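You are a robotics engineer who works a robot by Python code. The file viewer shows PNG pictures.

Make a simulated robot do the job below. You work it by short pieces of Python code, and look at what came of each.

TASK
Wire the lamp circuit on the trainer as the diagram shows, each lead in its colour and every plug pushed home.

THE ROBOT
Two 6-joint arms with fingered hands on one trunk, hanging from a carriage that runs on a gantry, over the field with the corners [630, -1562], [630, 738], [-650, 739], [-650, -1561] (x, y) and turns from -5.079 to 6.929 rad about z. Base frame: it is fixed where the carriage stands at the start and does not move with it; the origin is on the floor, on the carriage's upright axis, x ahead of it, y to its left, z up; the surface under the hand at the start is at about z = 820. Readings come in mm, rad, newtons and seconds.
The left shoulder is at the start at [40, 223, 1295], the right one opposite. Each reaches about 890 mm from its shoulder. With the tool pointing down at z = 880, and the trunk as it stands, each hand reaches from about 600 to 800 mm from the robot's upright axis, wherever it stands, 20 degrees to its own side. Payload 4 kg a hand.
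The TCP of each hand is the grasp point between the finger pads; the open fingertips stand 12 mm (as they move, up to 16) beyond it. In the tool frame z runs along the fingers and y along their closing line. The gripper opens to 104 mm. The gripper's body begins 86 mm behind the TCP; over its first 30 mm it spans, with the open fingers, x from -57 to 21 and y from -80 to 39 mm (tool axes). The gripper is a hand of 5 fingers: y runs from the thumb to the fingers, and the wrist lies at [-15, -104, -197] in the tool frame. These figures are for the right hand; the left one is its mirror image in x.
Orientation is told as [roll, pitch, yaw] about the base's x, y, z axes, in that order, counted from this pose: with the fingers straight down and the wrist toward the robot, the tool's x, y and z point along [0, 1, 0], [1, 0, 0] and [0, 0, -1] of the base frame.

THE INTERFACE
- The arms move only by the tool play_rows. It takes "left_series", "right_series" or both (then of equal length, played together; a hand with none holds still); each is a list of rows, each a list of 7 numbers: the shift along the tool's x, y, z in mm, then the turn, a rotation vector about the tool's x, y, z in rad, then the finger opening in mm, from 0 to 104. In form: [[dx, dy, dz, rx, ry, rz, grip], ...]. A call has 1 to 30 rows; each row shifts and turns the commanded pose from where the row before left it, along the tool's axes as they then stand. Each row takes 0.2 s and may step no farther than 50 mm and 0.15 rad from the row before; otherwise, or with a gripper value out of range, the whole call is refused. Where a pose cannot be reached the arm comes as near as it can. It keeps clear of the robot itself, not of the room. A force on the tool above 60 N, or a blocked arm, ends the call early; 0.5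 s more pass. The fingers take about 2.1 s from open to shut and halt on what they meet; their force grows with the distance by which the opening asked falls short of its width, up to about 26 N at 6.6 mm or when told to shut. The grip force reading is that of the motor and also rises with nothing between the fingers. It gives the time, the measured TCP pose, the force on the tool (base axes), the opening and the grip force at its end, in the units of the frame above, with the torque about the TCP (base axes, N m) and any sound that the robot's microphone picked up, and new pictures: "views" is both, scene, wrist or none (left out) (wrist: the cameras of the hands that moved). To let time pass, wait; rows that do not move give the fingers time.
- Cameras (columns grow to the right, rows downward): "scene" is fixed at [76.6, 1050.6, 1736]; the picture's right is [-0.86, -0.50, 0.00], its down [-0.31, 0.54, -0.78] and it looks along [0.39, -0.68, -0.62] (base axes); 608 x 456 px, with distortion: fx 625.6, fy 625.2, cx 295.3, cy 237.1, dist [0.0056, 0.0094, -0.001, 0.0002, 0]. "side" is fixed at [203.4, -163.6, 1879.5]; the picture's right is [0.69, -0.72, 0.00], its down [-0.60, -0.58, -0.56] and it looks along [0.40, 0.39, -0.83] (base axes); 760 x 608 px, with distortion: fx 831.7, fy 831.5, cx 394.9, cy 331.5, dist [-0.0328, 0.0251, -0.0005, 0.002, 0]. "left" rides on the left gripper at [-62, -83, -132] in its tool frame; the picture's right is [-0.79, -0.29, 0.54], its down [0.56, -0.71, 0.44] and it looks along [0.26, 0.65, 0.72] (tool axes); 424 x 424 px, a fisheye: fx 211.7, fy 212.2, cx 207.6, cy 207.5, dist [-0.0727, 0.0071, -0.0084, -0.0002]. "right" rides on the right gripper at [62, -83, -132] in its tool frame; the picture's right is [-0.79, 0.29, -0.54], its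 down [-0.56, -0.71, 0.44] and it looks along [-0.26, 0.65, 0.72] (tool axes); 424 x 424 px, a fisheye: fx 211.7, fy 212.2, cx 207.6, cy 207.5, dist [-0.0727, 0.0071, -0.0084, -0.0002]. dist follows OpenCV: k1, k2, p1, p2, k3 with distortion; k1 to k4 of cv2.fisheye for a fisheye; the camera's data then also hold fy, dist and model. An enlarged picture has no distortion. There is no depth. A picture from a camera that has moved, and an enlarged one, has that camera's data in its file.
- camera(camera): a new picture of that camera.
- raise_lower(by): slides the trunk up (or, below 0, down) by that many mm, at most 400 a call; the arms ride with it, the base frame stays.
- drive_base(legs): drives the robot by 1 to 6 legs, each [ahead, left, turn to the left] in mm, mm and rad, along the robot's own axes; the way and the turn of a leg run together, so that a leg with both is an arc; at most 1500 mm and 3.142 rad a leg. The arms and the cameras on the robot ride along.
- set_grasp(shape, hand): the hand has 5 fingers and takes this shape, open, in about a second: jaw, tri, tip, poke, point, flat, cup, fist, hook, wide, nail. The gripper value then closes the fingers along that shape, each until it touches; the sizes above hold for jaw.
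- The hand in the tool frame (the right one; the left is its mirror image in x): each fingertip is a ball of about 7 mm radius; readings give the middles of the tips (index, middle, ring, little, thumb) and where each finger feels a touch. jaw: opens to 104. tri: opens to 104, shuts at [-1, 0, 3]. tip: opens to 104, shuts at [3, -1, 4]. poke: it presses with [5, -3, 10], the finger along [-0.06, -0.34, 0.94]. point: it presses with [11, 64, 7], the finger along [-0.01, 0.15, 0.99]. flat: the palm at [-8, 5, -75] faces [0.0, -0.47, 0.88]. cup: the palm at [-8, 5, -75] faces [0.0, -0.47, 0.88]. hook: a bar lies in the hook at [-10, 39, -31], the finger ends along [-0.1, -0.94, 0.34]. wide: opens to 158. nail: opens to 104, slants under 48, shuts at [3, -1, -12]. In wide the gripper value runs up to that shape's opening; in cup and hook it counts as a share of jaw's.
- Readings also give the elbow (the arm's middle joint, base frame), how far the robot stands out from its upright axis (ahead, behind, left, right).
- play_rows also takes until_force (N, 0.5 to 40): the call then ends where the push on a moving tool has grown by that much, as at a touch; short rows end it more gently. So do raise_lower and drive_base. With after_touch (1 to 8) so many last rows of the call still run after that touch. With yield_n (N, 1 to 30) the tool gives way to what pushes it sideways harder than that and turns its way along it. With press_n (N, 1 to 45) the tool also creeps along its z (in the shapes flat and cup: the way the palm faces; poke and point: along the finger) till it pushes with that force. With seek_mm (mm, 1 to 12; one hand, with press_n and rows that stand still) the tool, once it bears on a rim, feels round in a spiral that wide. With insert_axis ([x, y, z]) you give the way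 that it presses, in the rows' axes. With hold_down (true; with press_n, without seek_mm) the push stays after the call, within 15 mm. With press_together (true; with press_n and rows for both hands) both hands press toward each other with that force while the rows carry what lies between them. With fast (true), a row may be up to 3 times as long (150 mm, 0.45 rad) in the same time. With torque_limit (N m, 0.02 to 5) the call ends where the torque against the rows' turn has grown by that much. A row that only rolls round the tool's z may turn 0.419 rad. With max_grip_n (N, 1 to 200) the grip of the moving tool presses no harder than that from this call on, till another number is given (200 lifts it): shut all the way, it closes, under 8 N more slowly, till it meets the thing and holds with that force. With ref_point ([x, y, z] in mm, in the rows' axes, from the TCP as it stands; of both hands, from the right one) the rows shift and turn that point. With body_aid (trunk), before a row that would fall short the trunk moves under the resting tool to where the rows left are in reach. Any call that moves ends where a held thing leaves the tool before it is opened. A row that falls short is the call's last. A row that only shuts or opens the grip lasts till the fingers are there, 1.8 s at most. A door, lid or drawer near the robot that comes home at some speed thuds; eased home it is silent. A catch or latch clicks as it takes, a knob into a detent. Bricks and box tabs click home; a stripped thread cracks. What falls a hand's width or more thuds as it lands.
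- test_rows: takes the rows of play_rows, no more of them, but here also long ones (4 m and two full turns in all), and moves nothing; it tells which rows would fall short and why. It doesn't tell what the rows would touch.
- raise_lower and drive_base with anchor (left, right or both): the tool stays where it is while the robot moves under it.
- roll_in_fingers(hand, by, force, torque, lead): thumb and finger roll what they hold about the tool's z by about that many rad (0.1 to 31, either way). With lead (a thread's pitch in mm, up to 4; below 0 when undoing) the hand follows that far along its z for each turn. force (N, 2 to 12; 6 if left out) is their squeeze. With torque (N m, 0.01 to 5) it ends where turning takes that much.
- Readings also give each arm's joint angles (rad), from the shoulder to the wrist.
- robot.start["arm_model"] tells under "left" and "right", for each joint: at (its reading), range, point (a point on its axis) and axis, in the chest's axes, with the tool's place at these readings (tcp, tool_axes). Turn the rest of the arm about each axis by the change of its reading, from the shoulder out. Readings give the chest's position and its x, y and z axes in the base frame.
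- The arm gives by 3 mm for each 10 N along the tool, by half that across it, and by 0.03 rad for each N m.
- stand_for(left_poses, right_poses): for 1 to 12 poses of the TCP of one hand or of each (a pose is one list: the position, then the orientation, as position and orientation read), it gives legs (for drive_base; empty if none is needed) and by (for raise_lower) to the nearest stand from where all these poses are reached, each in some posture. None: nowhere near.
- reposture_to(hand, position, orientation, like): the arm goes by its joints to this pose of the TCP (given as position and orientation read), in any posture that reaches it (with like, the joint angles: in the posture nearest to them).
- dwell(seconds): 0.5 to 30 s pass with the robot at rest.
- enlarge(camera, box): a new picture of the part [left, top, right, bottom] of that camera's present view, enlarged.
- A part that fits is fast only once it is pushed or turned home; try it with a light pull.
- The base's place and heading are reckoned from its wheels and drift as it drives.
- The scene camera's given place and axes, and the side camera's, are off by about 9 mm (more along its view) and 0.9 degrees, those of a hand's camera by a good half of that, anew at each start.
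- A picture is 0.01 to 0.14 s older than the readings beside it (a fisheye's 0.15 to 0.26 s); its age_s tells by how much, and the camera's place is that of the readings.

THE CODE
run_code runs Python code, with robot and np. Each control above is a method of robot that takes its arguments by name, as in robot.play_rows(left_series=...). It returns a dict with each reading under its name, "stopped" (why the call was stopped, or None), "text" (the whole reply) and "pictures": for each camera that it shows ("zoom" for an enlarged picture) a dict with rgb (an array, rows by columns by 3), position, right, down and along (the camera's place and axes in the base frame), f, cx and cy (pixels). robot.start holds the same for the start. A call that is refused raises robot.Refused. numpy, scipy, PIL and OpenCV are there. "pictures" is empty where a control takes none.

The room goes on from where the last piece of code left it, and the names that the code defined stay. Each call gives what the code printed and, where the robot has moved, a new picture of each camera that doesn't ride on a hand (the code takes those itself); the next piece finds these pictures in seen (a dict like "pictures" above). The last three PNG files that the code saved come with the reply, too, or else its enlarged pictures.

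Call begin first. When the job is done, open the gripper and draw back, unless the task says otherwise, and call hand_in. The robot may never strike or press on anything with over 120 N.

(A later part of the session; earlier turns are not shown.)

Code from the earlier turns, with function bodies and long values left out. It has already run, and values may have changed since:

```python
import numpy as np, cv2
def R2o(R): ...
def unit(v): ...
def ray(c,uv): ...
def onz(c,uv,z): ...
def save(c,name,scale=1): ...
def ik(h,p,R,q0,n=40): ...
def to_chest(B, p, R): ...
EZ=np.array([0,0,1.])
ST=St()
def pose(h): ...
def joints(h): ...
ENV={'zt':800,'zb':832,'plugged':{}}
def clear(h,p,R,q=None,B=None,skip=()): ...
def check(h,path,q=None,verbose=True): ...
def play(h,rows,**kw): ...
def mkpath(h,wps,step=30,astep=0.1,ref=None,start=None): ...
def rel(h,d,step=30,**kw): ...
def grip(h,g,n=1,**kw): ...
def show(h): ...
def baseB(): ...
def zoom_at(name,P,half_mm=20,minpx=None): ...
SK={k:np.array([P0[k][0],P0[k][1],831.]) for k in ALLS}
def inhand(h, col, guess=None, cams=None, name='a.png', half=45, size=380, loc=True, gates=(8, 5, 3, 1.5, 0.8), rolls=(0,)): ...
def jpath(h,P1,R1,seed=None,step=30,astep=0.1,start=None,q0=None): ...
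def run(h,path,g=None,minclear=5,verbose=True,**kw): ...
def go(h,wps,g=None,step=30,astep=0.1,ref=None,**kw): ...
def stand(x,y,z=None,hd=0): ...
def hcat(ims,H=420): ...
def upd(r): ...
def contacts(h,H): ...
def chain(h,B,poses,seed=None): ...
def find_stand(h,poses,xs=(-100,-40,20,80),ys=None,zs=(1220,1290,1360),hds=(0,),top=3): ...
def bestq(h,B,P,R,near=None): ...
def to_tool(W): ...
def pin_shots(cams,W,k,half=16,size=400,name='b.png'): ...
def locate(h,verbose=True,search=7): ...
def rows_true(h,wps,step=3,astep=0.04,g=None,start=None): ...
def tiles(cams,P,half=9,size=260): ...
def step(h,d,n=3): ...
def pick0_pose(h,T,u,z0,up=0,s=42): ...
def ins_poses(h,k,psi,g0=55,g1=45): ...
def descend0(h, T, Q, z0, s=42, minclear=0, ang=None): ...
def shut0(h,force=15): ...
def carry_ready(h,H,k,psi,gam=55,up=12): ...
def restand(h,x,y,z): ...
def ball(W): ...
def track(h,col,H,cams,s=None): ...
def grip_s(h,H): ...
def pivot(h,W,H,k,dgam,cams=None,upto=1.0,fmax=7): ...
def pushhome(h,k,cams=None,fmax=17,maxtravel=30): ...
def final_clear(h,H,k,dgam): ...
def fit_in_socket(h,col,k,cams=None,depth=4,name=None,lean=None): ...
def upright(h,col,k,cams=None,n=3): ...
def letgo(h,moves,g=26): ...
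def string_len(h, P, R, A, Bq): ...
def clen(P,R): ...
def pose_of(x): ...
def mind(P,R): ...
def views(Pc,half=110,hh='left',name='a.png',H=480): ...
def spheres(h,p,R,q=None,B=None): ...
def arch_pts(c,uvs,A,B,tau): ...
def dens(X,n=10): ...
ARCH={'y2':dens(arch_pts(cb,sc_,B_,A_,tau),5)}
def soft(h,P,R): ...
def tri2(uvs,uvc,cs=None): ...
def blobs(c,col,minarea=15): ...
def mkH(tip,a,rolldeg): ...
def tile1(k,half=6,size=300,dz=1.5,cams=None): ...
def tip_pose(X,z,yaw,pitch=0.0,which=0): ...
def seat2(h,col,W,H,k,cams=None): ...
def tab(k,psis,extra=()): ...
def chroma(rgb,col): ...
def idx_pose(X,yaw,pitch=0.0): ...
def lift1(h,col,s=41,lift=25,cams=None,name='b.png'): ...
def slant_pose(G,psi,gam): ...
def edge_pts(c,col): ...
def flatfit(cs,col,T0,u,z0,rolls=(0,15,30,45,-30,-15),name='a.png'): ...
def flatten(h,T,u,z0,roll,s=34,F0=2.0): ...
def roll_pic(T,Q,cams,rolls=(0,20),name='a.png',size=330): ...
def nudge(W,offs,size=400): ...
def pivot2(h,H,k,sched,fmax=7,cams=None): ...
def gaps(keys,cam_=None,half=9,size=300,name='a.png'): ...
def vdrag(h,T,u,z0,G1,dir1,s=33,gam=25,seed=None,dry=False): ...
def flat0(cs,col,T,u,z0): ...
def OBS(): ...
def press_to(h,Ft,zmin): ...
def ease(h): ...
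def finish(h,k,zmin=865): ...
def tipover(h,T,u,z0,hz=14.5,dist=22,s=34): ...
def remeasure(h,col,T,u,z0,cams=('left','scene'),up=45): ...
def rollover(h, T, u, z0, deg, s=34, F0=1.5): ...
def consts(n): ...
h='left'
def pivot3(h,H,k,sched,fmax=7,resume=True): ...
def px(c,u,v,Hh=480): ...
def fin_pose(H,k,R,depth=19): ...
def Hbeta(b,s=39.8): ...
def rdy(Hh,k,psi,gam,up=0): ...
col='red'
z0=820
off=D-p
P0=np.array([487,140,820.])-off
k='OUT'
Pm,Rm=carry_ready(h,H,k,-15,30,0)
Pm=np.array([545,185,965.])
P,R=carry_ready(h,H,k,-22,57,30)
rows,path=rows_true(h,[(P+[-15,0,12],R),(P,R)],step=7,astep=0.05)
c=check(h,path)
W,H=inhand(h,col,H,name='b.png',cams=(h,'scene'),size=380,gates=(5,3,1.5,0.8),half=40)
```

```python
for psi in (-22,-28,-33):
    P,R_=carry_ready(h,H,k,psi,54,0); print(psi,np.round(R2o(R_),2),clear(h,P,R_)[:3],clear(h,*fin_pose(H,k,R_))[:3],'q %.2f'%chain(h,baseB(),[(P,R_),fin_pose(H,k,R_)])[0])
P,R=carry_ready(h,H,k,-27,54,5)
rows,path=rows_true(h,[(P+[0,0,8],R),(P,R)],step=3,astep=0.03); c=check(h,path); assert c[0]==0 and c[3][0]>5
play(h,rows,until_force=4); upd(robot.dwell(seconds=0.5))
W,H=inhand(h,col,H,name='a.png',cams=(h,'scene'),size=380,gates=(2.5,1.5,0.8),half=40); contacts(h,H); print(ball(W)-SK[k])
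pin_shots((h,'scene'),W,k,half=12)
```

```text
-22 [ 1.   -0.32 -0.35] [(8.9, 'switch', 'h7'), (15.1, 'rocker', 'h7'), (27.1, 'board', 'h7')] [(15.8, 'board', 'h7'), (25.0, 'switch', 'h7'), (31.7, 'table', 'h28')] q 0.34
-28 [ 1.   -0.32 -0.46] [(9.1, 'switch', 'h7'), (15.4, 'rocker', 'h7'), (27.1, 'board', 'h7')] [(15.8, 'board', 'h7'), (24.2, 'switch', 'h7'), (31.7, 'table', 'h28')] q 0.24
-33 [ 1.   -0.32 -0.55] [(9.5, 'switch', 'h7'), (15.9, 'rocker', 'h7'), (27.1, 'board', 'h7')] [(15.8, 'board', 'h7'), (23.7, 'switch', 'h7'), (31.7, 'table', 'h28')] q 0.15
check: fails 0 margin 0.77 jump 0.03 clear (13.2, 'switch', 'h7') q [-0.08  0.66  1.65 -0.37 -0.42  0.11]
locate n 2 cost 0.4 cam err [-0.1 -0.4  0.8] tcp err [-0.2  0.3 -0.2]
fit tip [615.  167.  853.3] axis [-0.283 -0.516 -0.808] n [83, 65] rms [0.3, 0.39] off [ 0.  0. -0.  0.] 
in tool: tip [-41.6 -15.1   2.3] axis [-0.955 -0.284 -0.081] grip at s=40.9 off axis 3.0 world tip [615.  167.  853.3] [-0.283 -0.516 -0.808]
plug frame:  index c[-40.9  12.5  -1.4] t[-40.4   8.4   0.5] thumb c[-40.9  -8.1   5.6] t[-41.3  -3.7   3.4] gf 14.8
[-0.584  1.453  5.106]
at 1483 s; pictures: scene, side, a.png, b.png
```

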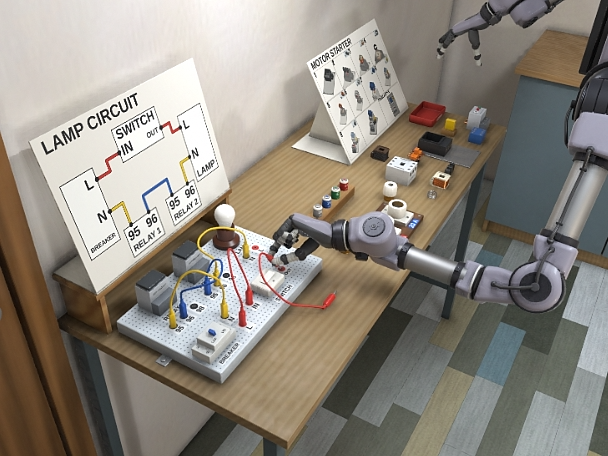

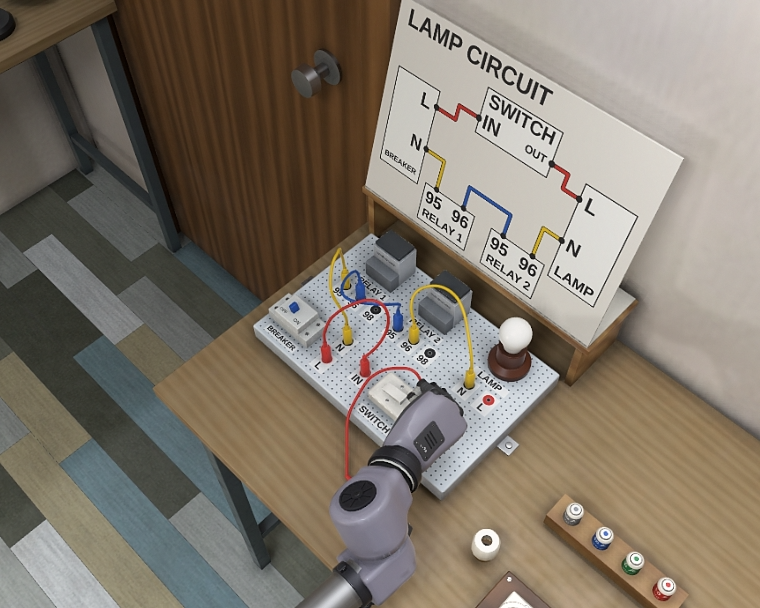

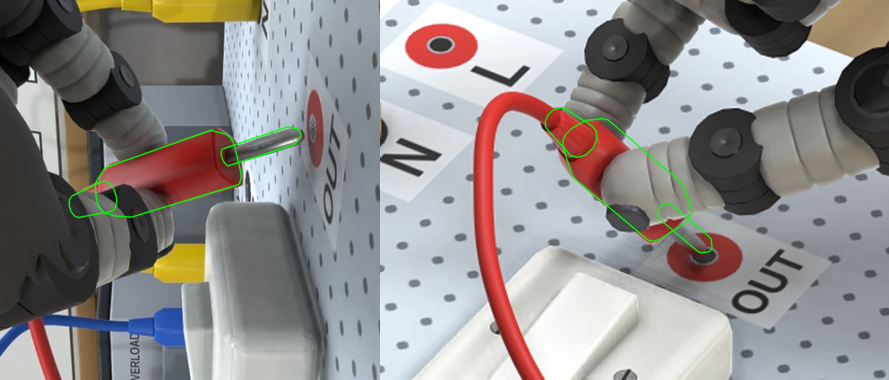

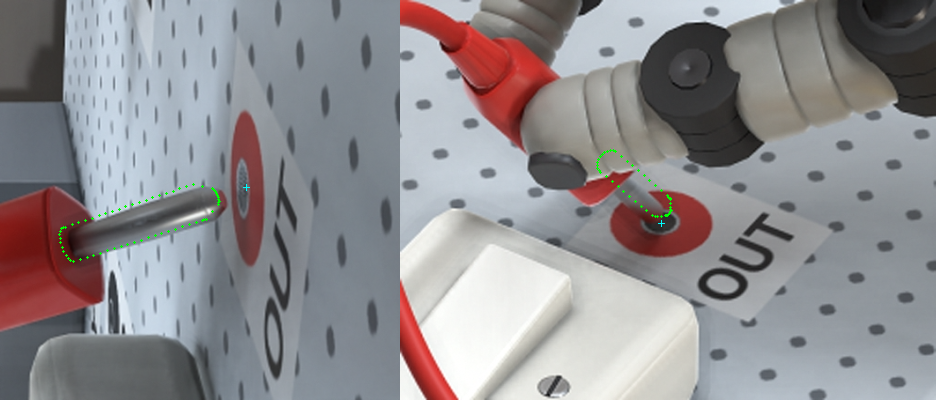

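```python
W=nudge(W,[(6,1),(-1,3)]); H=to_tool(W); print(ball(W)-SK[k])
d=SK[k]+[0,0,4.0]-ball(W); F=step(h,d,3); W=(W[0]+d,W[1])
W,H=seat2(h,col,W,H,k,cams=(h,'scene'))
```

```text
tip moved [ 0.1  0.1 -0.6]
[-0.506  1.579  4.502]
[[-0.0, 0.2, -0.5], [-0.0, 0.5, 0.3], [0.1, -0.3, -0.0], [-0.2, 0.1, 0.2], [0.3, -0.7, 0.3], [-0.2, 0.6, 0.3], [0.2, 1.0, 2.0]]
probe [-0.6 -0.   1.7]
locate n 1 cost 0.3 cam err [-0.2  0.3 -0.8] tcp err [ 0.1 -2.1  1.3]
fit tip [612.8 164.2 849. ] axis [-0.327 -0.531 -0.782] n [83, 58] rms [0.26, 0.4] off [-0.  -0.  -0.   0.1] 
in tool: tip [-40.9 -16.1   0.3] axis [-0.943 -0.309 -0.125] grip at s=40.6 off axis 2.5 world tip [612.8 164.2 849. ] [-0.327 -0.531 -0.782]
plug frame:  index c[-39.8  10.8  -0.2] t[-41.3   7.7  -0.7] thumb c[-41.5  -8.6   4.7] t[-39.5  -4.4   4. ] gf 14.2
ball-socket [-2.7 -1.4  0.7]
at 1491 s; pictures: scene, side, b.png, a.png
```

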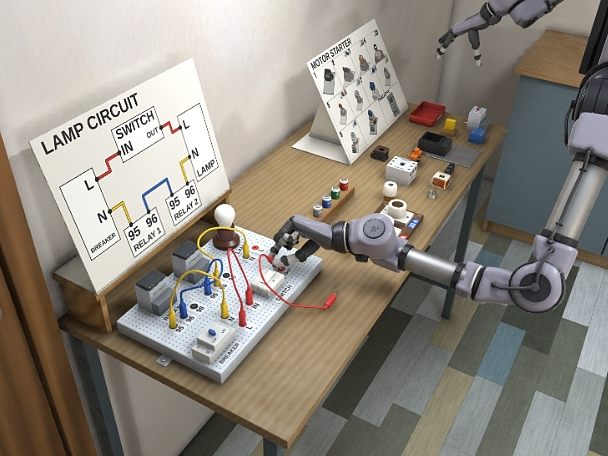

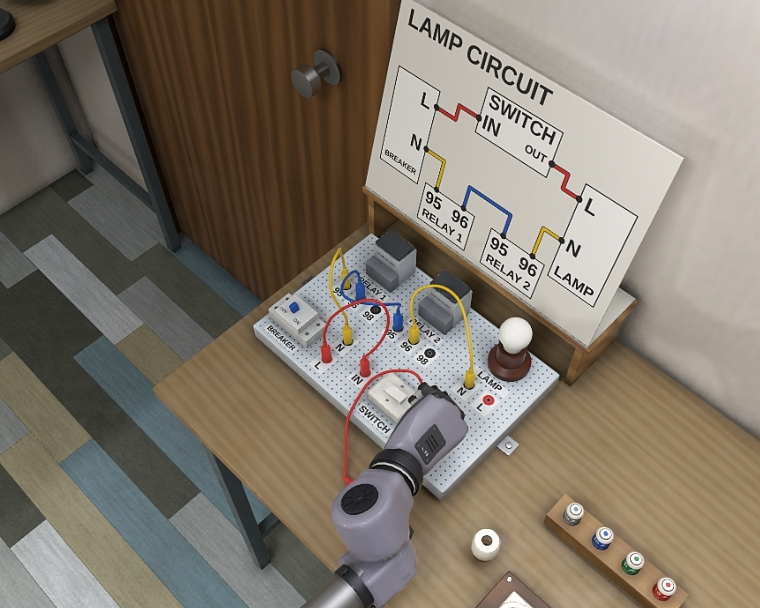

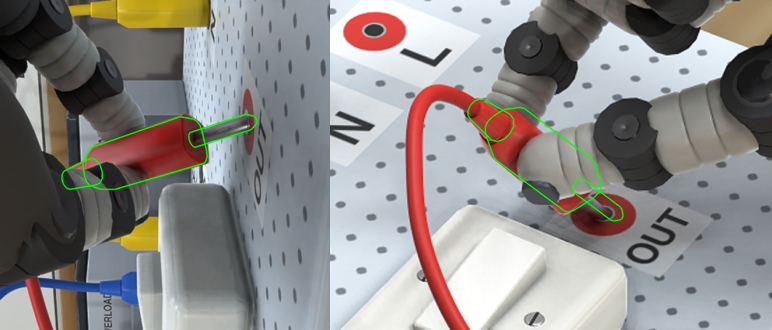

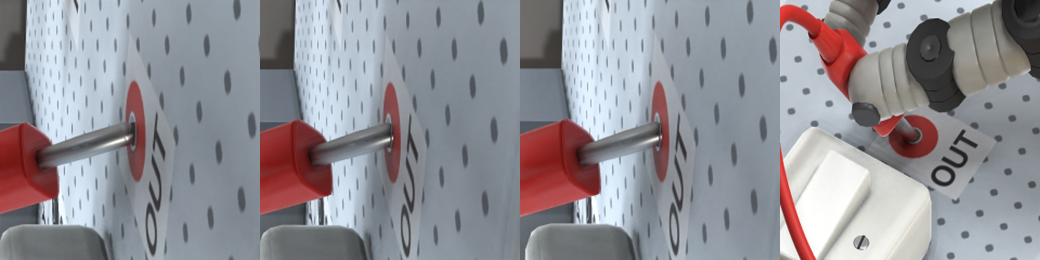

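```python
a=W[1][:,0]; bk=unit(a*[1,1,0]); lat=np.cross(EZ,bk)
F=step(h,0.5*bk+[0,0,-0.7]); print(np.round([F@bk,F@lat,F[2]],1))
locate(h); pt,Rt=ST.true; print(pt-pose(h)[0]); 
Hp=(np.array([-41.3,-15.3,1.8]),H[1]); print('tip by earlier H',pt+Rt@Hp[0]-SK[k], 'by reading',pose(h)[0]+pose(h)[1]@Hp[0]-SK[k])
save(np.hstack(tiles((h,'scene'),SK[k]+[0,0,2],6,400)),'a.png')
```

```text
[-1.4  0.3  2.1]
locate n 0 cost 0.0 cam err [0. 0. 0.] tcp err [ 0.3 -2.4  2.1]
[ 0.284 -2.381  2.064]
tip by earlier H [-1.877 -2.311 -1.078] by reading [-2.049  0.132 -3.206]
at 1492 s; pictures: scene, side, a.png
```

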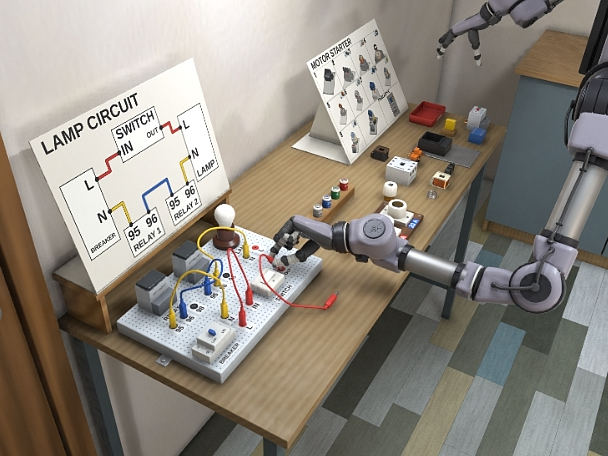

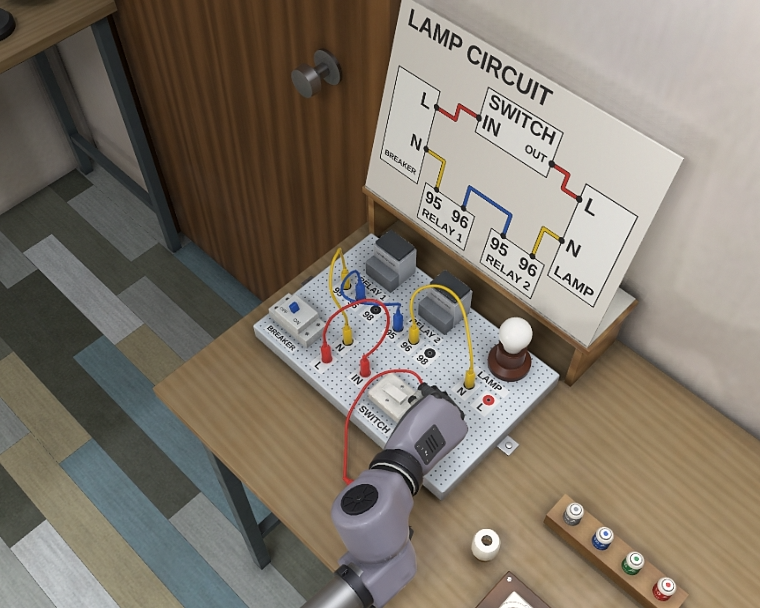

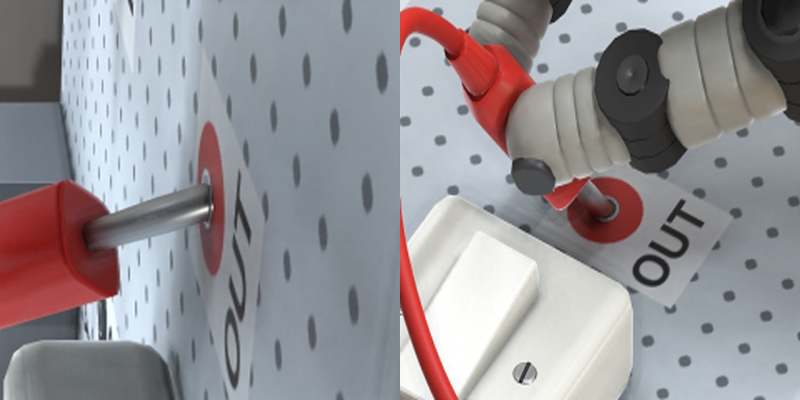

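```python
pt,Rt=ST.true; ST.true=(pt+np.array([1.2,1.4,-0.6]),Rt); H=Hp
for dg in (0,3,6): print(dg,final_clear(h,H,k,dg))
pivot3(h,H,k,[(58,-1),(64,-2),(70,-3),(76,-3),(81,-2),(86,0),(90,3)],resume=False)
T,Q=fit_in_socket(h,col,k,cams=(h,'scene'),depth=6,name='b.png')[:2]; H2=to_tool((T,Q)); contacts(h,H2)
```

```text
0 (True, array([-0.13,  0.6 ,  1.68, -0.47, -0.42,  0.16]), [(16.7, 'board', 'h7'), (25.0, 'switch', 'h7'), (32.8, 'table', 'h28')])
3 (True, array([-0.12,  0.62,  1.72, -0.33, -0.47,  0.07]), [(16.9, 'board', 'h7'), (24.9, 'switch', 'h7'), (36.8, 'rocker', 'h7')])
6 (True, array([-0.11,  0.64,  1.75, -0.21, -0.52,  0.01]), [(17.0, 'board', 'h7'), (24.8, 'switch', 'h7'), (36.7, 'rocker', 'h7')])
start incl 51 L 39.5 s 41.5
check: fails 0 margin 0.76 jump 0.12 clear (12.0, 'switch', 'h7') q [-0.12  0.64  1.75 -0.3  -0.5   0.06]
  incl 58 [1.14 1.79 3.98] 15.0 6.3
  incl 64 [0.62 1.97 3.56] 15.0 6.3
  incl 70 [-0.63 -0.51  1.22] 14.8 6.4
  incl 76 [0.49 0.99 3.94] 15.3 6.4
  incl 81 [0.49 1.28 2.5 ] 15.1 6.4
  incl 86 [0.41 1.35 2.99] 14.7 5.6
  incl 90 [0.57 0.71 2.37] 15.2 5.6
  in socket: depth 6.1 lean deg [-1.7 -1.4] score 164
plug frame:  index c[-39.9  11.7   0.6] t[-39.3   7.7   1.6] thumb c[-39.9  -9.4   5.9] t[-39.8  -3.7   4.6] gf 15.2
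at 1502 s; pictures: scene, side, b.png
```

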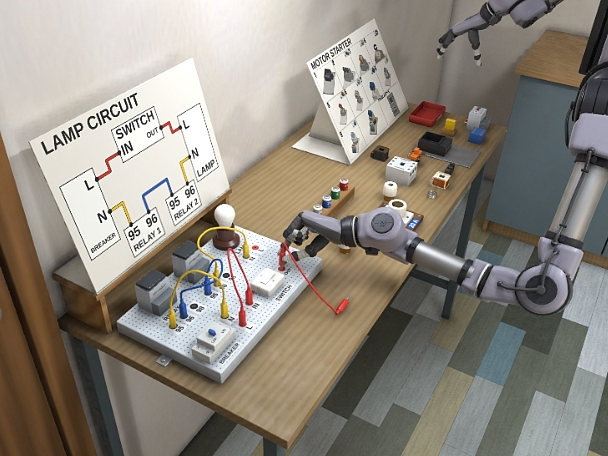

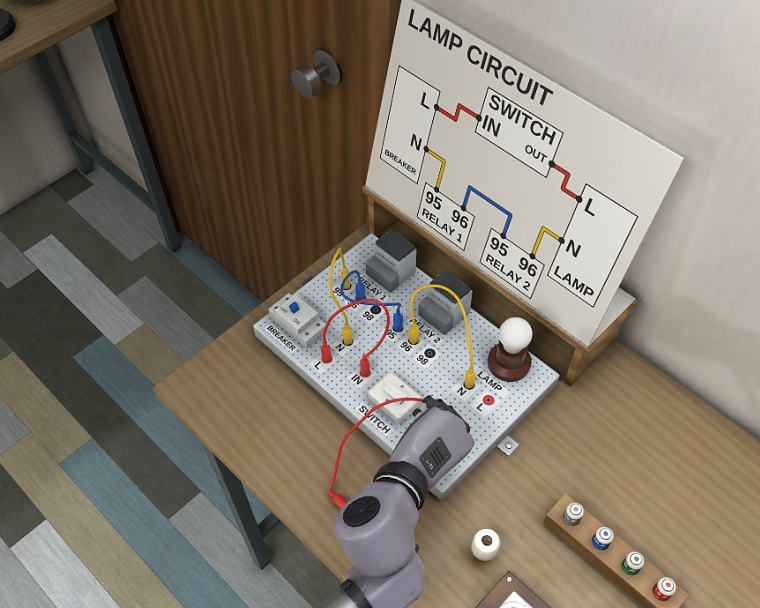

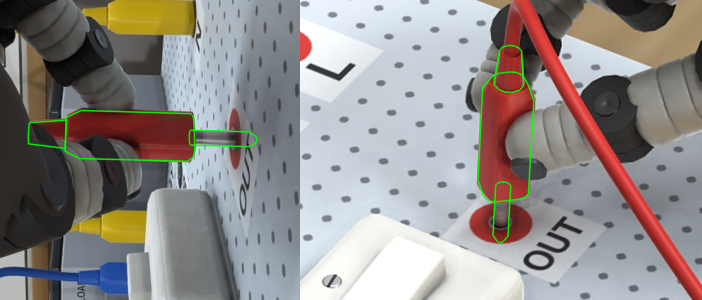

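```python
print(step(h,[0.8,0.6,-0.6])); p,R=pose(h); print(p,clear(h,p+[0,0,-17],R)[:3])
pushhome(h,k,cams=(h,'scene'),maxtravel=22)
```

```text
[0.98 1.   2.67]
[615.1 163.3 888.5] [(9.7, 'board', 'h7'), (23.9, 'switch', 'h7'), (33.1, 'table', 'h28')]
heard snap
snap True travel 14.4 [[0.2, 0.6, 3.4], [-0.3, 0.5, 5.3], [-0.1, 0.8, 6.3], [-1.4, 0.3, 9.0], [-0.4, 0.5, 10.6], [-0.7, 0.4, 10.6]] gf 15.2
after [-1.1   1.11  8.68]
at 1515 s; pictures: scene, side, a.png
```

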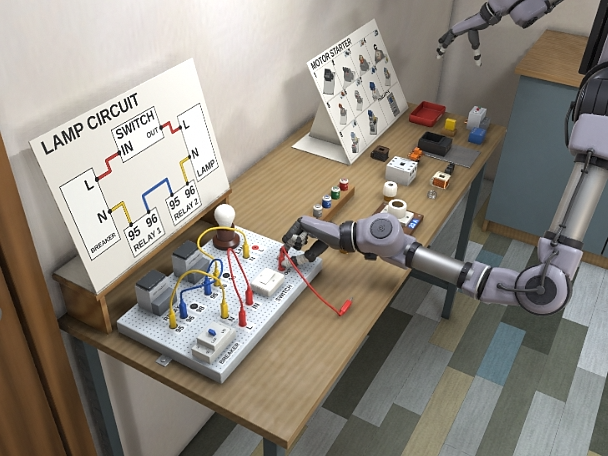

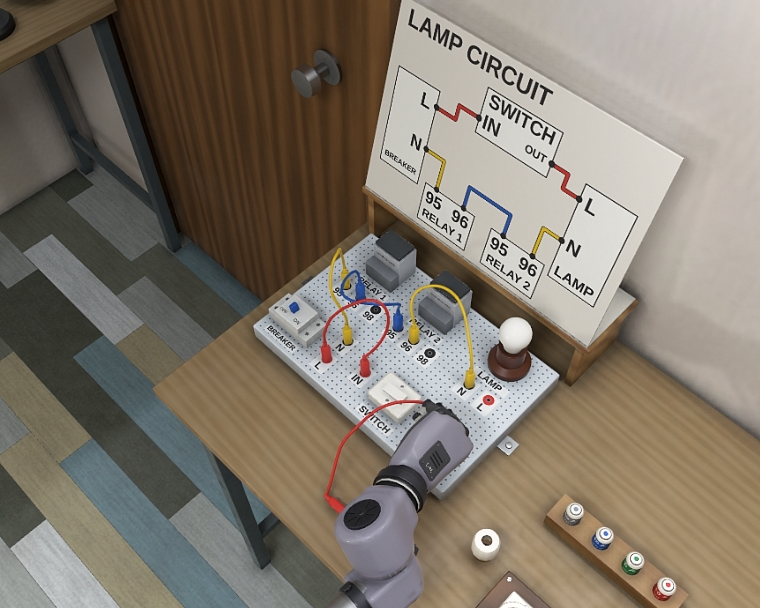

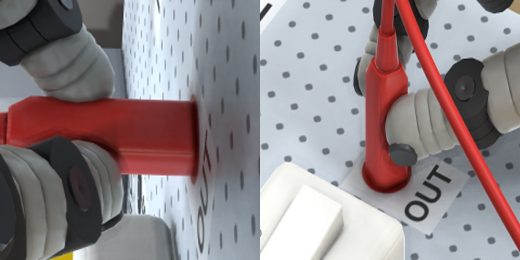

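```python
p,R=pose(h); print(p); finish(h,k,zmin=p[2]-3.5); p,R=pose(h); print(p,np.round(R[:,2],2))
moves=[list(-R[:,2]*9),list(-R[:,2]*26+[0,0,2]),list(-R[:,2]*50+[0,0,10])]
ST.grip[h],g0=20,ST.grip[h]
for m in moves: print(clear(h,p+np.array(m,float),R)[:3])
ST.grip[h]=g0
r=letgo(h,moves,g=20); ENV['plugged']['OUT']=SK['OUT']
locate(h); gaps(['OUT','LN'],half=10,name='a.png')
```

```text
[616.5 162.7 876.1]
pressed [-0.8 -0.9 13.9] z 874.7
pull [ 1.48 -0.31 -4.07]
pressed [ 0.   0.4 13.3] z 875.0
[615.7 165.2 875.7] [ 0.5   0.66 -0.56]
[(17.1, 'board', 'h7'), (25.8, 'switch', 'h7'), (37.7, 'rocker', 'h7')]
[(28.6, 'board', 'h7'), (39.2, 'switch', 'h7'), (50.2, 'rocker', 'h7')]
[(50.1, 'board', 'h7'), (53.0, 'stuff', 'h28'), (63.0, 'switch', 'h7')]
check: fails 0 margin 0.59 jump 0.02 clear (14.2, 'board', 'h7') q [-0.21  0.65  1.93 -0.34 -0.62  0.1 ]
out [0.2, -0.2, 0.0]
locate n 1 cost 0.8 cam err [-0.3 -0.  -1.3] tcp err [ 0.3 -0.5 -0.3]
at 1540 s; pictures: scene, side, b.png, a.png
```

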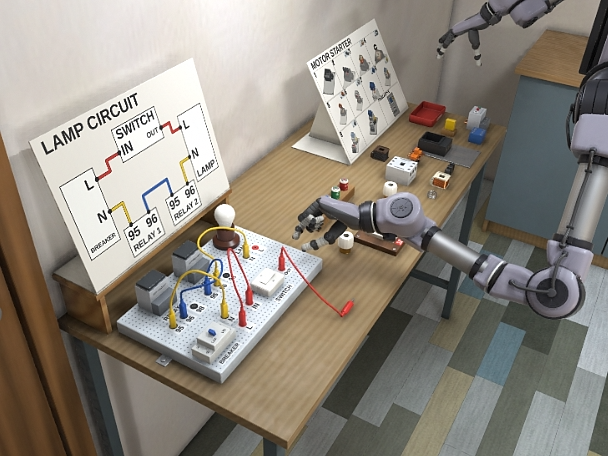

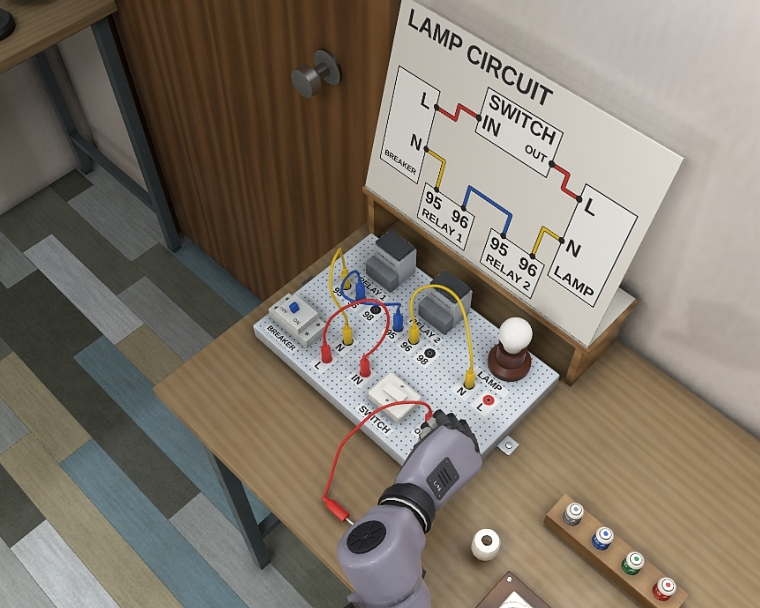

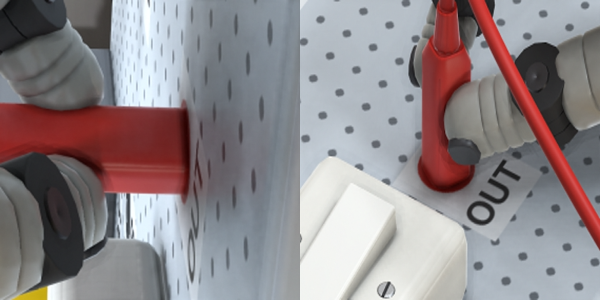

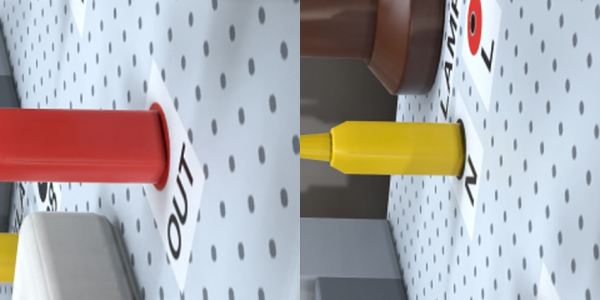

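```python
rel(h,[-5,-15,50],step=12); rel(h,[0,-20,50],step=20); grip(h,26,2)
cs=[zoom_at(n,np.array([445,175,826.]),50) for n in ('side','scene')]
c1=zoom_at('side',np.array([520,190,870.]),110); c2=zoom_at('scene',np.array([520,190,870.]),110)
save(hcat([c1['rgb'],c2['rgb']],600),'b.png')
T=onz(seen['side'],(351,524),826) if 'side' in seen else None; print(T)
T,Q=flatfit(cs,col,T,np.array([0,-1.,0]),z0); u=unit(Q[:,0]*[1,1,0])
```

```text
[450.209 155.59  826.   ]
flat tip [451.1 143.7 827.3] dir -88.6 pitch 0.0 roll 40 scores [(-11, 161), (40, 231), (40, 231), (40, 231), (40, 231), (-11, 162)]
at 1543 s; pictures: scene, side, b.png, a.png
```

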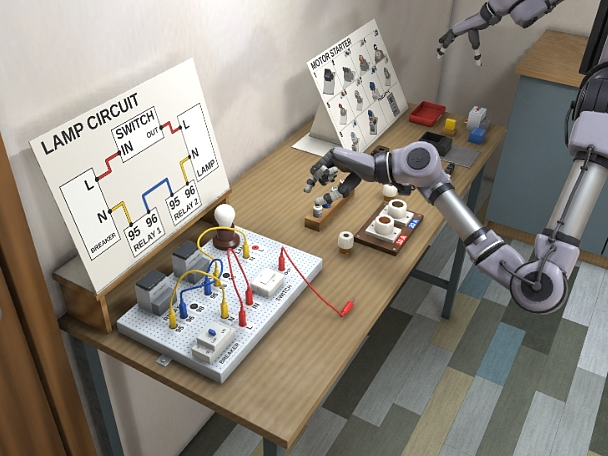

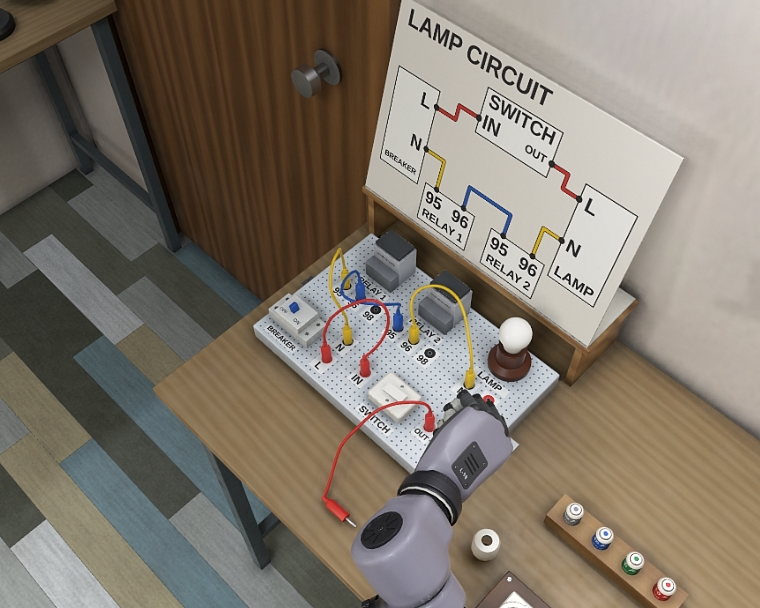

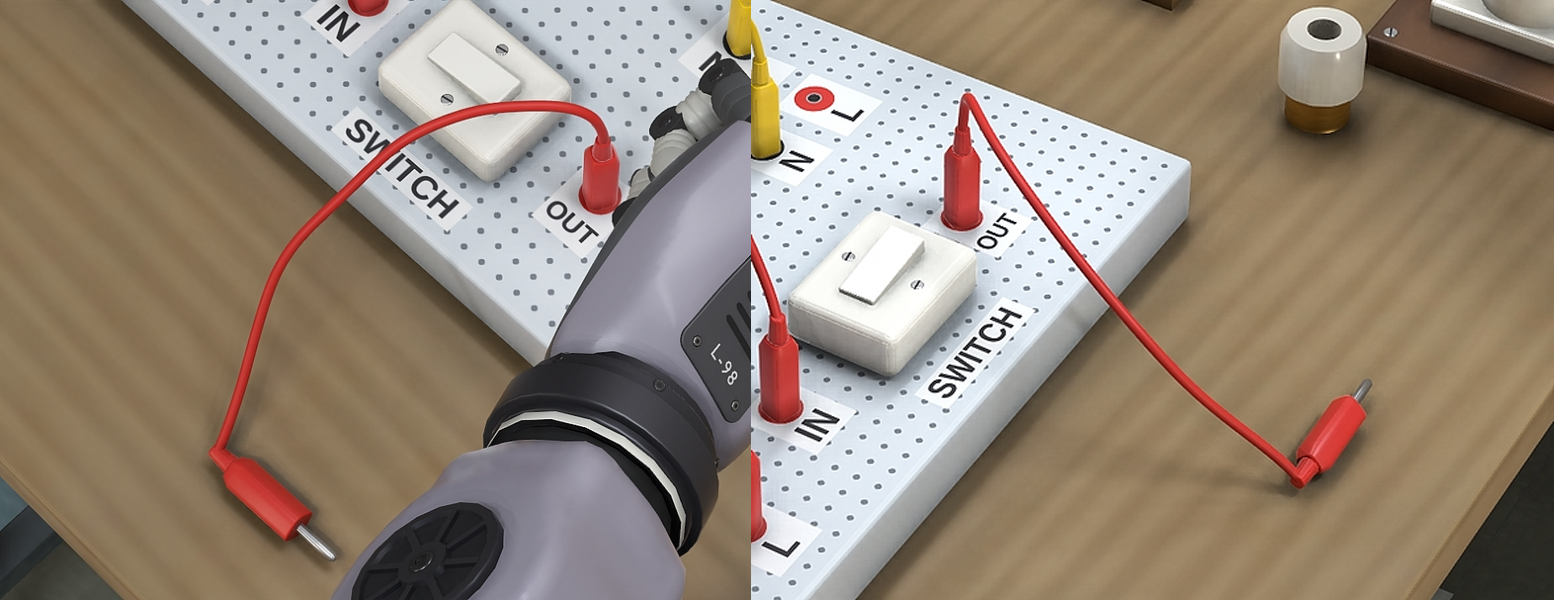

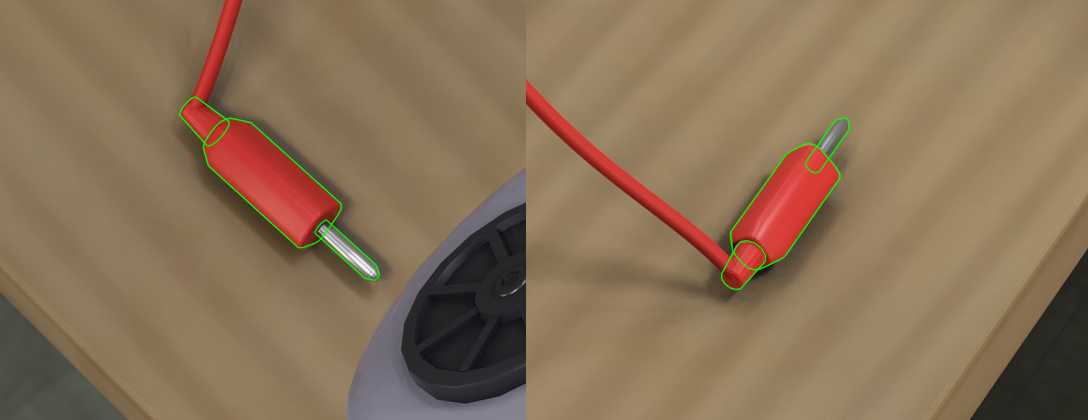

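```python
def cord3d(c1,pl1,c2,pl2):
    A=dens(np.array(pl1,float),3); Bq=dens(np.array(pl2,float),30); o1=np.array(c1['position']); o2=np.array(c2['position']); D2=np.array([unit(ray(c2,x)) for x in Bq]); out=[]
    for i,a in enumerate(A):
        d1=unit(ray(c1,a)); n=unit(np.cross(d1,o2-o1)); e=np.abs(D2@n)+2e-3*np.abs(np.arange(len(Bq))/len(Bq)-i/len(A)); j=e.argmin(); out.append(tri2(a,Bq[j],(c1,c2)))
    return np.array(out)
pl1=[px(c1,*x,600) for x in [(218,452),(238,400),(258,325),(285,255),(335,203),(400,143),(470,112),(540,105),(590,115),(603,142)]]
pl2=[px(c2,x[0]-751,x[1],600) for x in [(1295,475),(1230,420),(1170,365),(1110,297),(1050,225),(1010,165),(985,120),(968,97),(964,130)]]
CR=cord3d(c1,pl1,c2,pl2); print(np.round(CR[::2]))
ARCH['r2']=dens(CR,3)
P,R=pick0_pose(h,T,u,z0,0,41); print(soft(h,P,R))
S=spheres(h,P,R); print([(s[2],round(float(np.linalg.norm(ARCH['r2']-s[0],axis=1).min()-s[1]-2),1)) for s in S if np.linalg.norm(ARCH['r2']-s[0],axis=1).min()-s[1]<14])
poses=[pick0_pose(h,T,u,z0,60,41),pick0_pose(h,T,u,z0,0,41)]
find_stand(h,poses,xs=(-20,30,80,130),ys=(-460,-400,-340,-280),zs=(1220,1290,1360),top=10)
```

```text
[[451. 204. 828.]
 [461. 207. 836.]
 [472. 211. 848.]
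 [486. 217. 862.]
 [499. 220. 875.]
 [513. 221. 887.]
 [529. 218. 897.]
 [547. 214. 907.]
 [564. 208. 916.]
 [579. 200. 922.]
 [592. 189. 922.]
 [603. 179. 919.]
 [612. 171. 914.]
 [614. 168. 901.]]
(6.1, 'r2', 'h15')
[('h15', 6.1), ('h18', 11.1)]
now -1.00 [(0.73, (-20, -400, 0, 1290)), (0.69, (-20, -340, 0, 1360)), (0.68, (-20, -340, 0, 1290)), (0.67, (-20, -460, 0, 1290)), (0.63, (30, -340, 0, 1360)), (0.61, (-20, -400, 0, 1360)), (0.61, (-20, -280, 0, 1360)), (0.61, (30, -280, 0, 1360)), (0.59, (-20, -460, 0, 1220)), (0.57, (-20, -280, 0, 1290))]
at 1543 s; pictures: none, as the robot has not moved
```

```python
stand(-10,-380,1310)
P,R=pick0_pose(h,T,u,z0,45,41); q=bestq(h,baseB(),P+[0,0,70],R,joints(h)); print(q,joints(h))
path=jpath(h,P+[0,0,110],R,q[1]); print(min(x[0][2] for x in path), min(soft(h,*x) for x in path)); assert min(soft(h,*x) for x in path)[0]>10; run(h,path,minclear=15)
T,Q,u=remeasure(h,col,T,u,z0)
```

```text
stand [  -9.1   -381.       0.004 1306.2  ]
(np.float64(0.6730545645360113), array([-0.253,  1.193,  1.84 ,  0.707, -0.896,  0.739])) [-0.093  0.703  2.224 -0.129 -0.986 -0.077]
Traceback (most recent call last):
  File "code268", line 3, in <module>
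    path=jpath(h,P+[0,0,110],R,q[1]); print(min(x[0][2] for x in path), min(soft(h,*x) for x in path)); assert min(soft(h,*x) for x in path)[0]>10; run(h,path,minclear=15)
AssertionError: no ik
at 1546 s; pictures: scene, side
```

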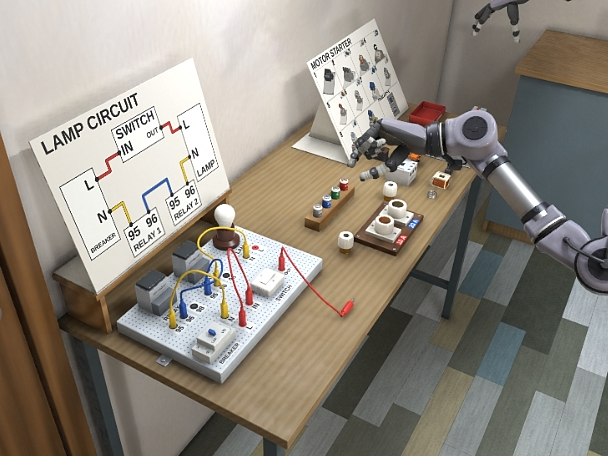

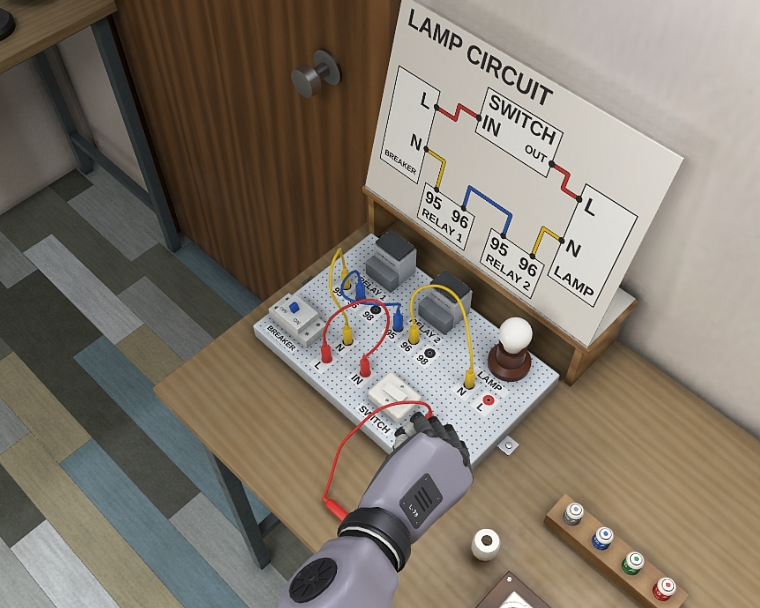

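```python
path=jpath(h,P+[0,0,60],R,q[1]); print(min(x[0][2] for x in path), min(soft(h,*x) for x in path)); assert min(soft(h,*x) for x in path)[0]>10; run(h,path,minclear=15)
T,Q,u=remeasure(h,col,T,u,z0)
```

```text
938.346470245412 (63.7, 'r2', 'h0')
check: fails 0 margin 0.32 jump 0.09 clear (108.0, 'table', 'h0') q [-0.23  1.14  1.82  0.69 -0.91  0.7 ]
check: fails 0 margin 0.75 jump 0.12 clear (48.0, 'table', 'h0') q [-0.13  0.91  1.69  0.58 -0.92  0.51]
locate n 2 cost 0.7 cam err [-0.3  1.1 -0.2] tcp err [-1.5  0.6  0.4]
flat tip [451.  143.8 827.3] dir -88.6 pitch 0.1 roll 41 scores [(-2, 139), (-2, 139), (41, 181), (41, 181), (42, 181), (-2, 139)]
[451. 188. 833.] [ 0.01 -0.01  0.31] [(3.0, 'table', 'h0'), (62.0, 'board', 'h3'), (90.6, 'switch', 'h3'), (108.3, 'rocker', 'h3')]
at 1550 s; pictures: scene, side, a.png, b.png
```

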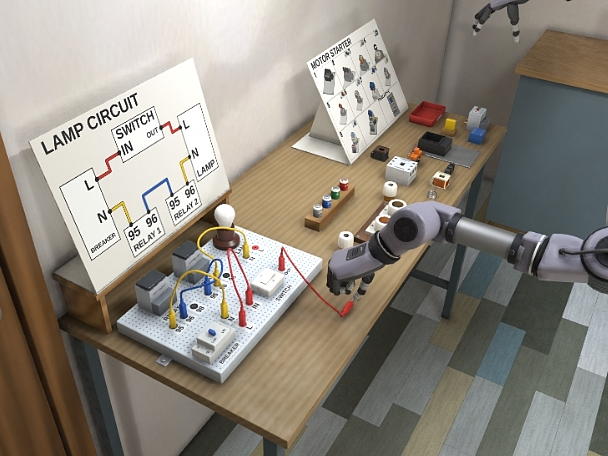

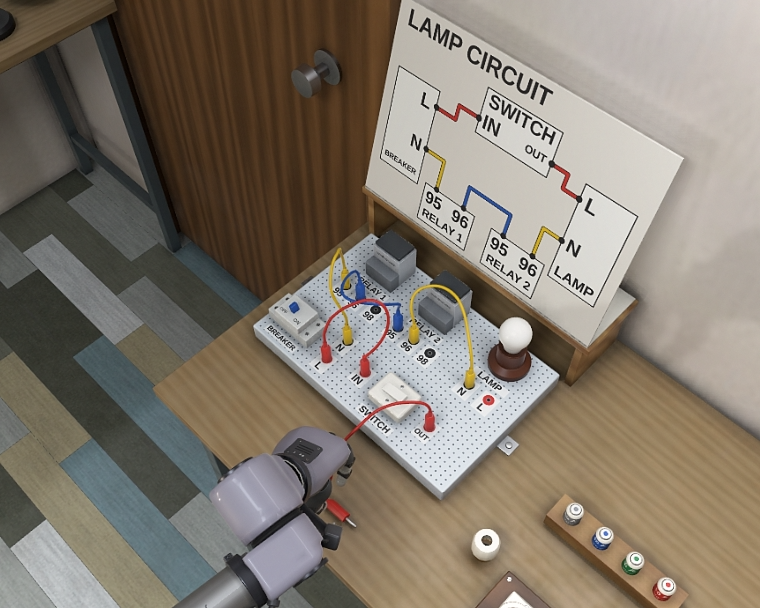

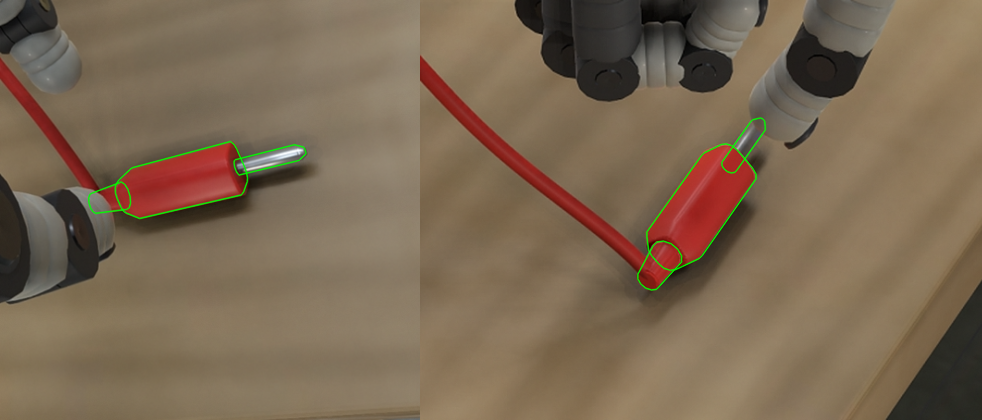

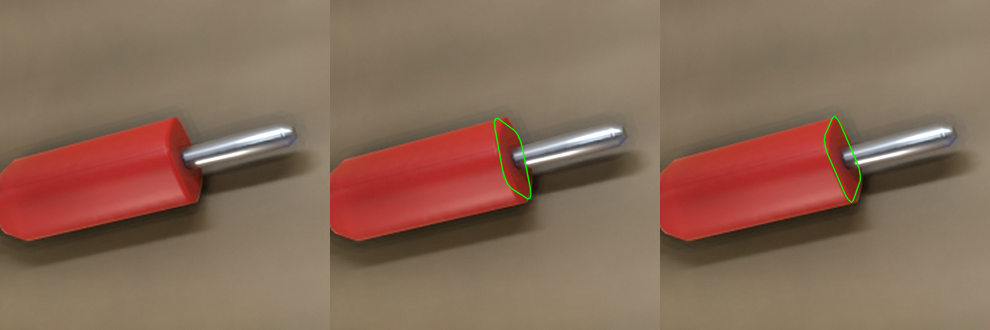

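```python
rollover(h,T,u,z0,-48)
T,Q,u=remeasure(h,col,T+[5,0,0],u,z0)
```

```text
check: fails 0 margin 0.78 jump 0.03 clear (18.6, 'table', 'h0') q [-0.23  0.89  1.7   0.53 -0.84  0.56]
3 [-0.04 -0.23  2.15] [[-10.8, 19.2, 12.1], None, None, None, None]
[0.4 0.7 3.4] [0.7 0.1 0.9] [1.  0.7 2. ] [-0.1  0.2 -0.1] check: fails 0 margin 0.78 jump 0.06 clear (48.0, 'table', 'h0') q [-0.11  0.89  1.68  0.58 -0.93  0.49]
locate n 2 cost 0.8 cam err [0.7 0.6 0.8] tcp err [-1.7  1.2 -0.4]
flat tip [455.6 144.1 825.9] dir -87.0 pitch -0.0 roll 2 scores [(2, 179), (2, 179), (37, 136), (37, 136), (2, 179), (2, 179)]
[454. 188. 833.] [ 0.01 -0.01  0.34] [(3.0, 'table', 'h0'), (58.8, 'board', 'h3'), (87.3, 'switch', 'h3'), (104.8, 'rocker', 'h3')]
at 1562 s; pictures: scene, side, a.png, b.png
```

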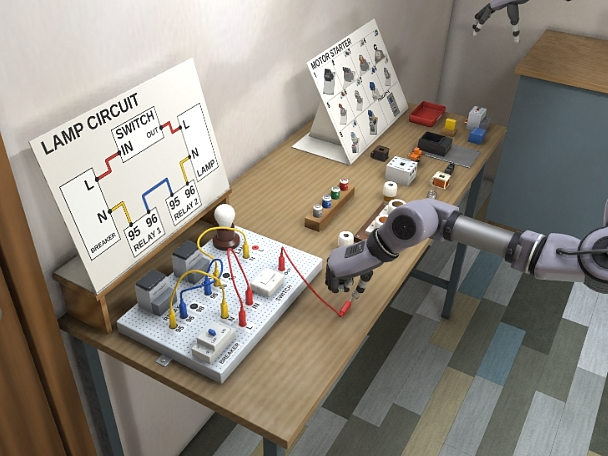

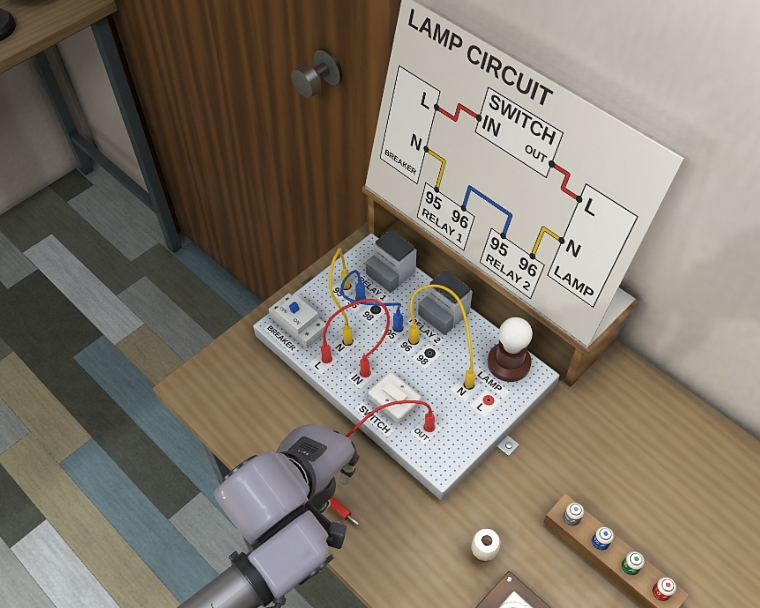

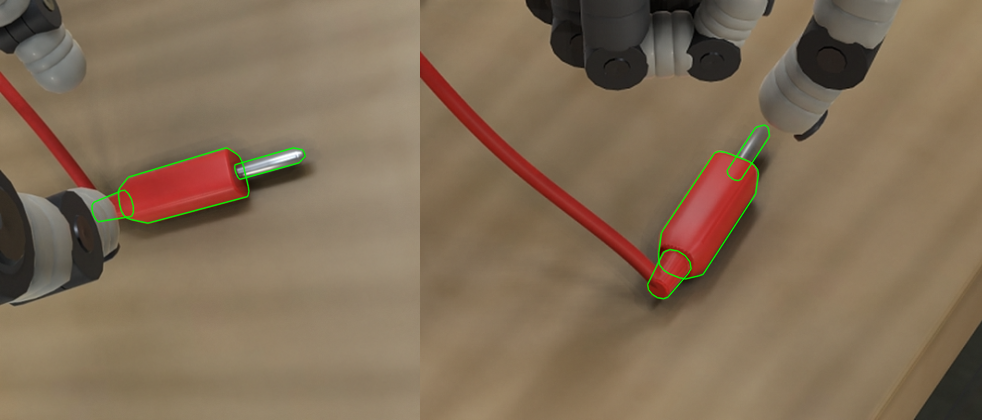

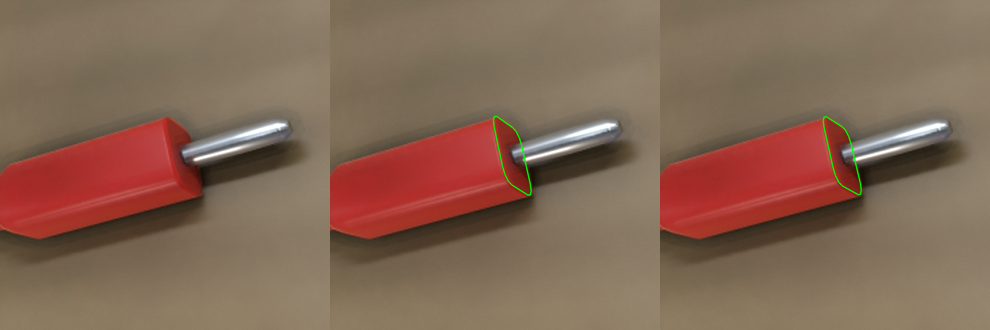

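```python
descend0(h,T,Q,z0,40); shut0(h,15); W,H=lift1(h,col,s=40)
```

```text
check: fails 0 margin 0.85 jump 0.02 clear (3.3, 'table', 'h0') q [-0.07  0.77  1.57  0.5  -0.89  0.43]
  down 2 tcp z 12.2 Fz 1.9 touch [[-10.7, 20.0, 11.8], None, None, None, [-2.4, -24.4, 11.8]]
  shut: gf 14.9 w 4.4 [-5.7, 6.0, 4.1] [4.1, -13.6, 2.1]
left [456.3, 186.9, 855.3] [0.008, -0.012, 0.332] F [-0.05, -0.18, -0.16] w 3.6 gf 15.0 tips [-5.7, 6.0, 4.1] [0.2, -14.3, 2.9] [('left_touch', [[-4.6, 2.9, 4.5], None, None, None, [-1.4, -9.2, 3.2]])]
locate n 2 cost 0.6 cam err [-0.6 -0.6 -0.2] tcp err [-0.2 -0.2  1.5]
fit tip [450.4 144.9 851. ] axis [-0.059 -0.998  0.009] n [105, 55] rms [0.22, 0.36] off [-0.  -0.1  0.1  0.1] 
in tool: tip [-37.8 -19.1   5.3] axis [-0.924 -0.381 -0.02 ] grip at s=38.0 off axis 2.6 world tip [450.4 144.9 851. ] [-0.059 -0.998  0.009]
plug frame:  index c[-39.2  11.1   1.2] t[-39.    7.8   1.1] thumb c[-36.9  -9.8   3.9] t[-37.3  -4.5   3.2] gf 15.0
at 1569 s; pictures: scene, side, b.png
```

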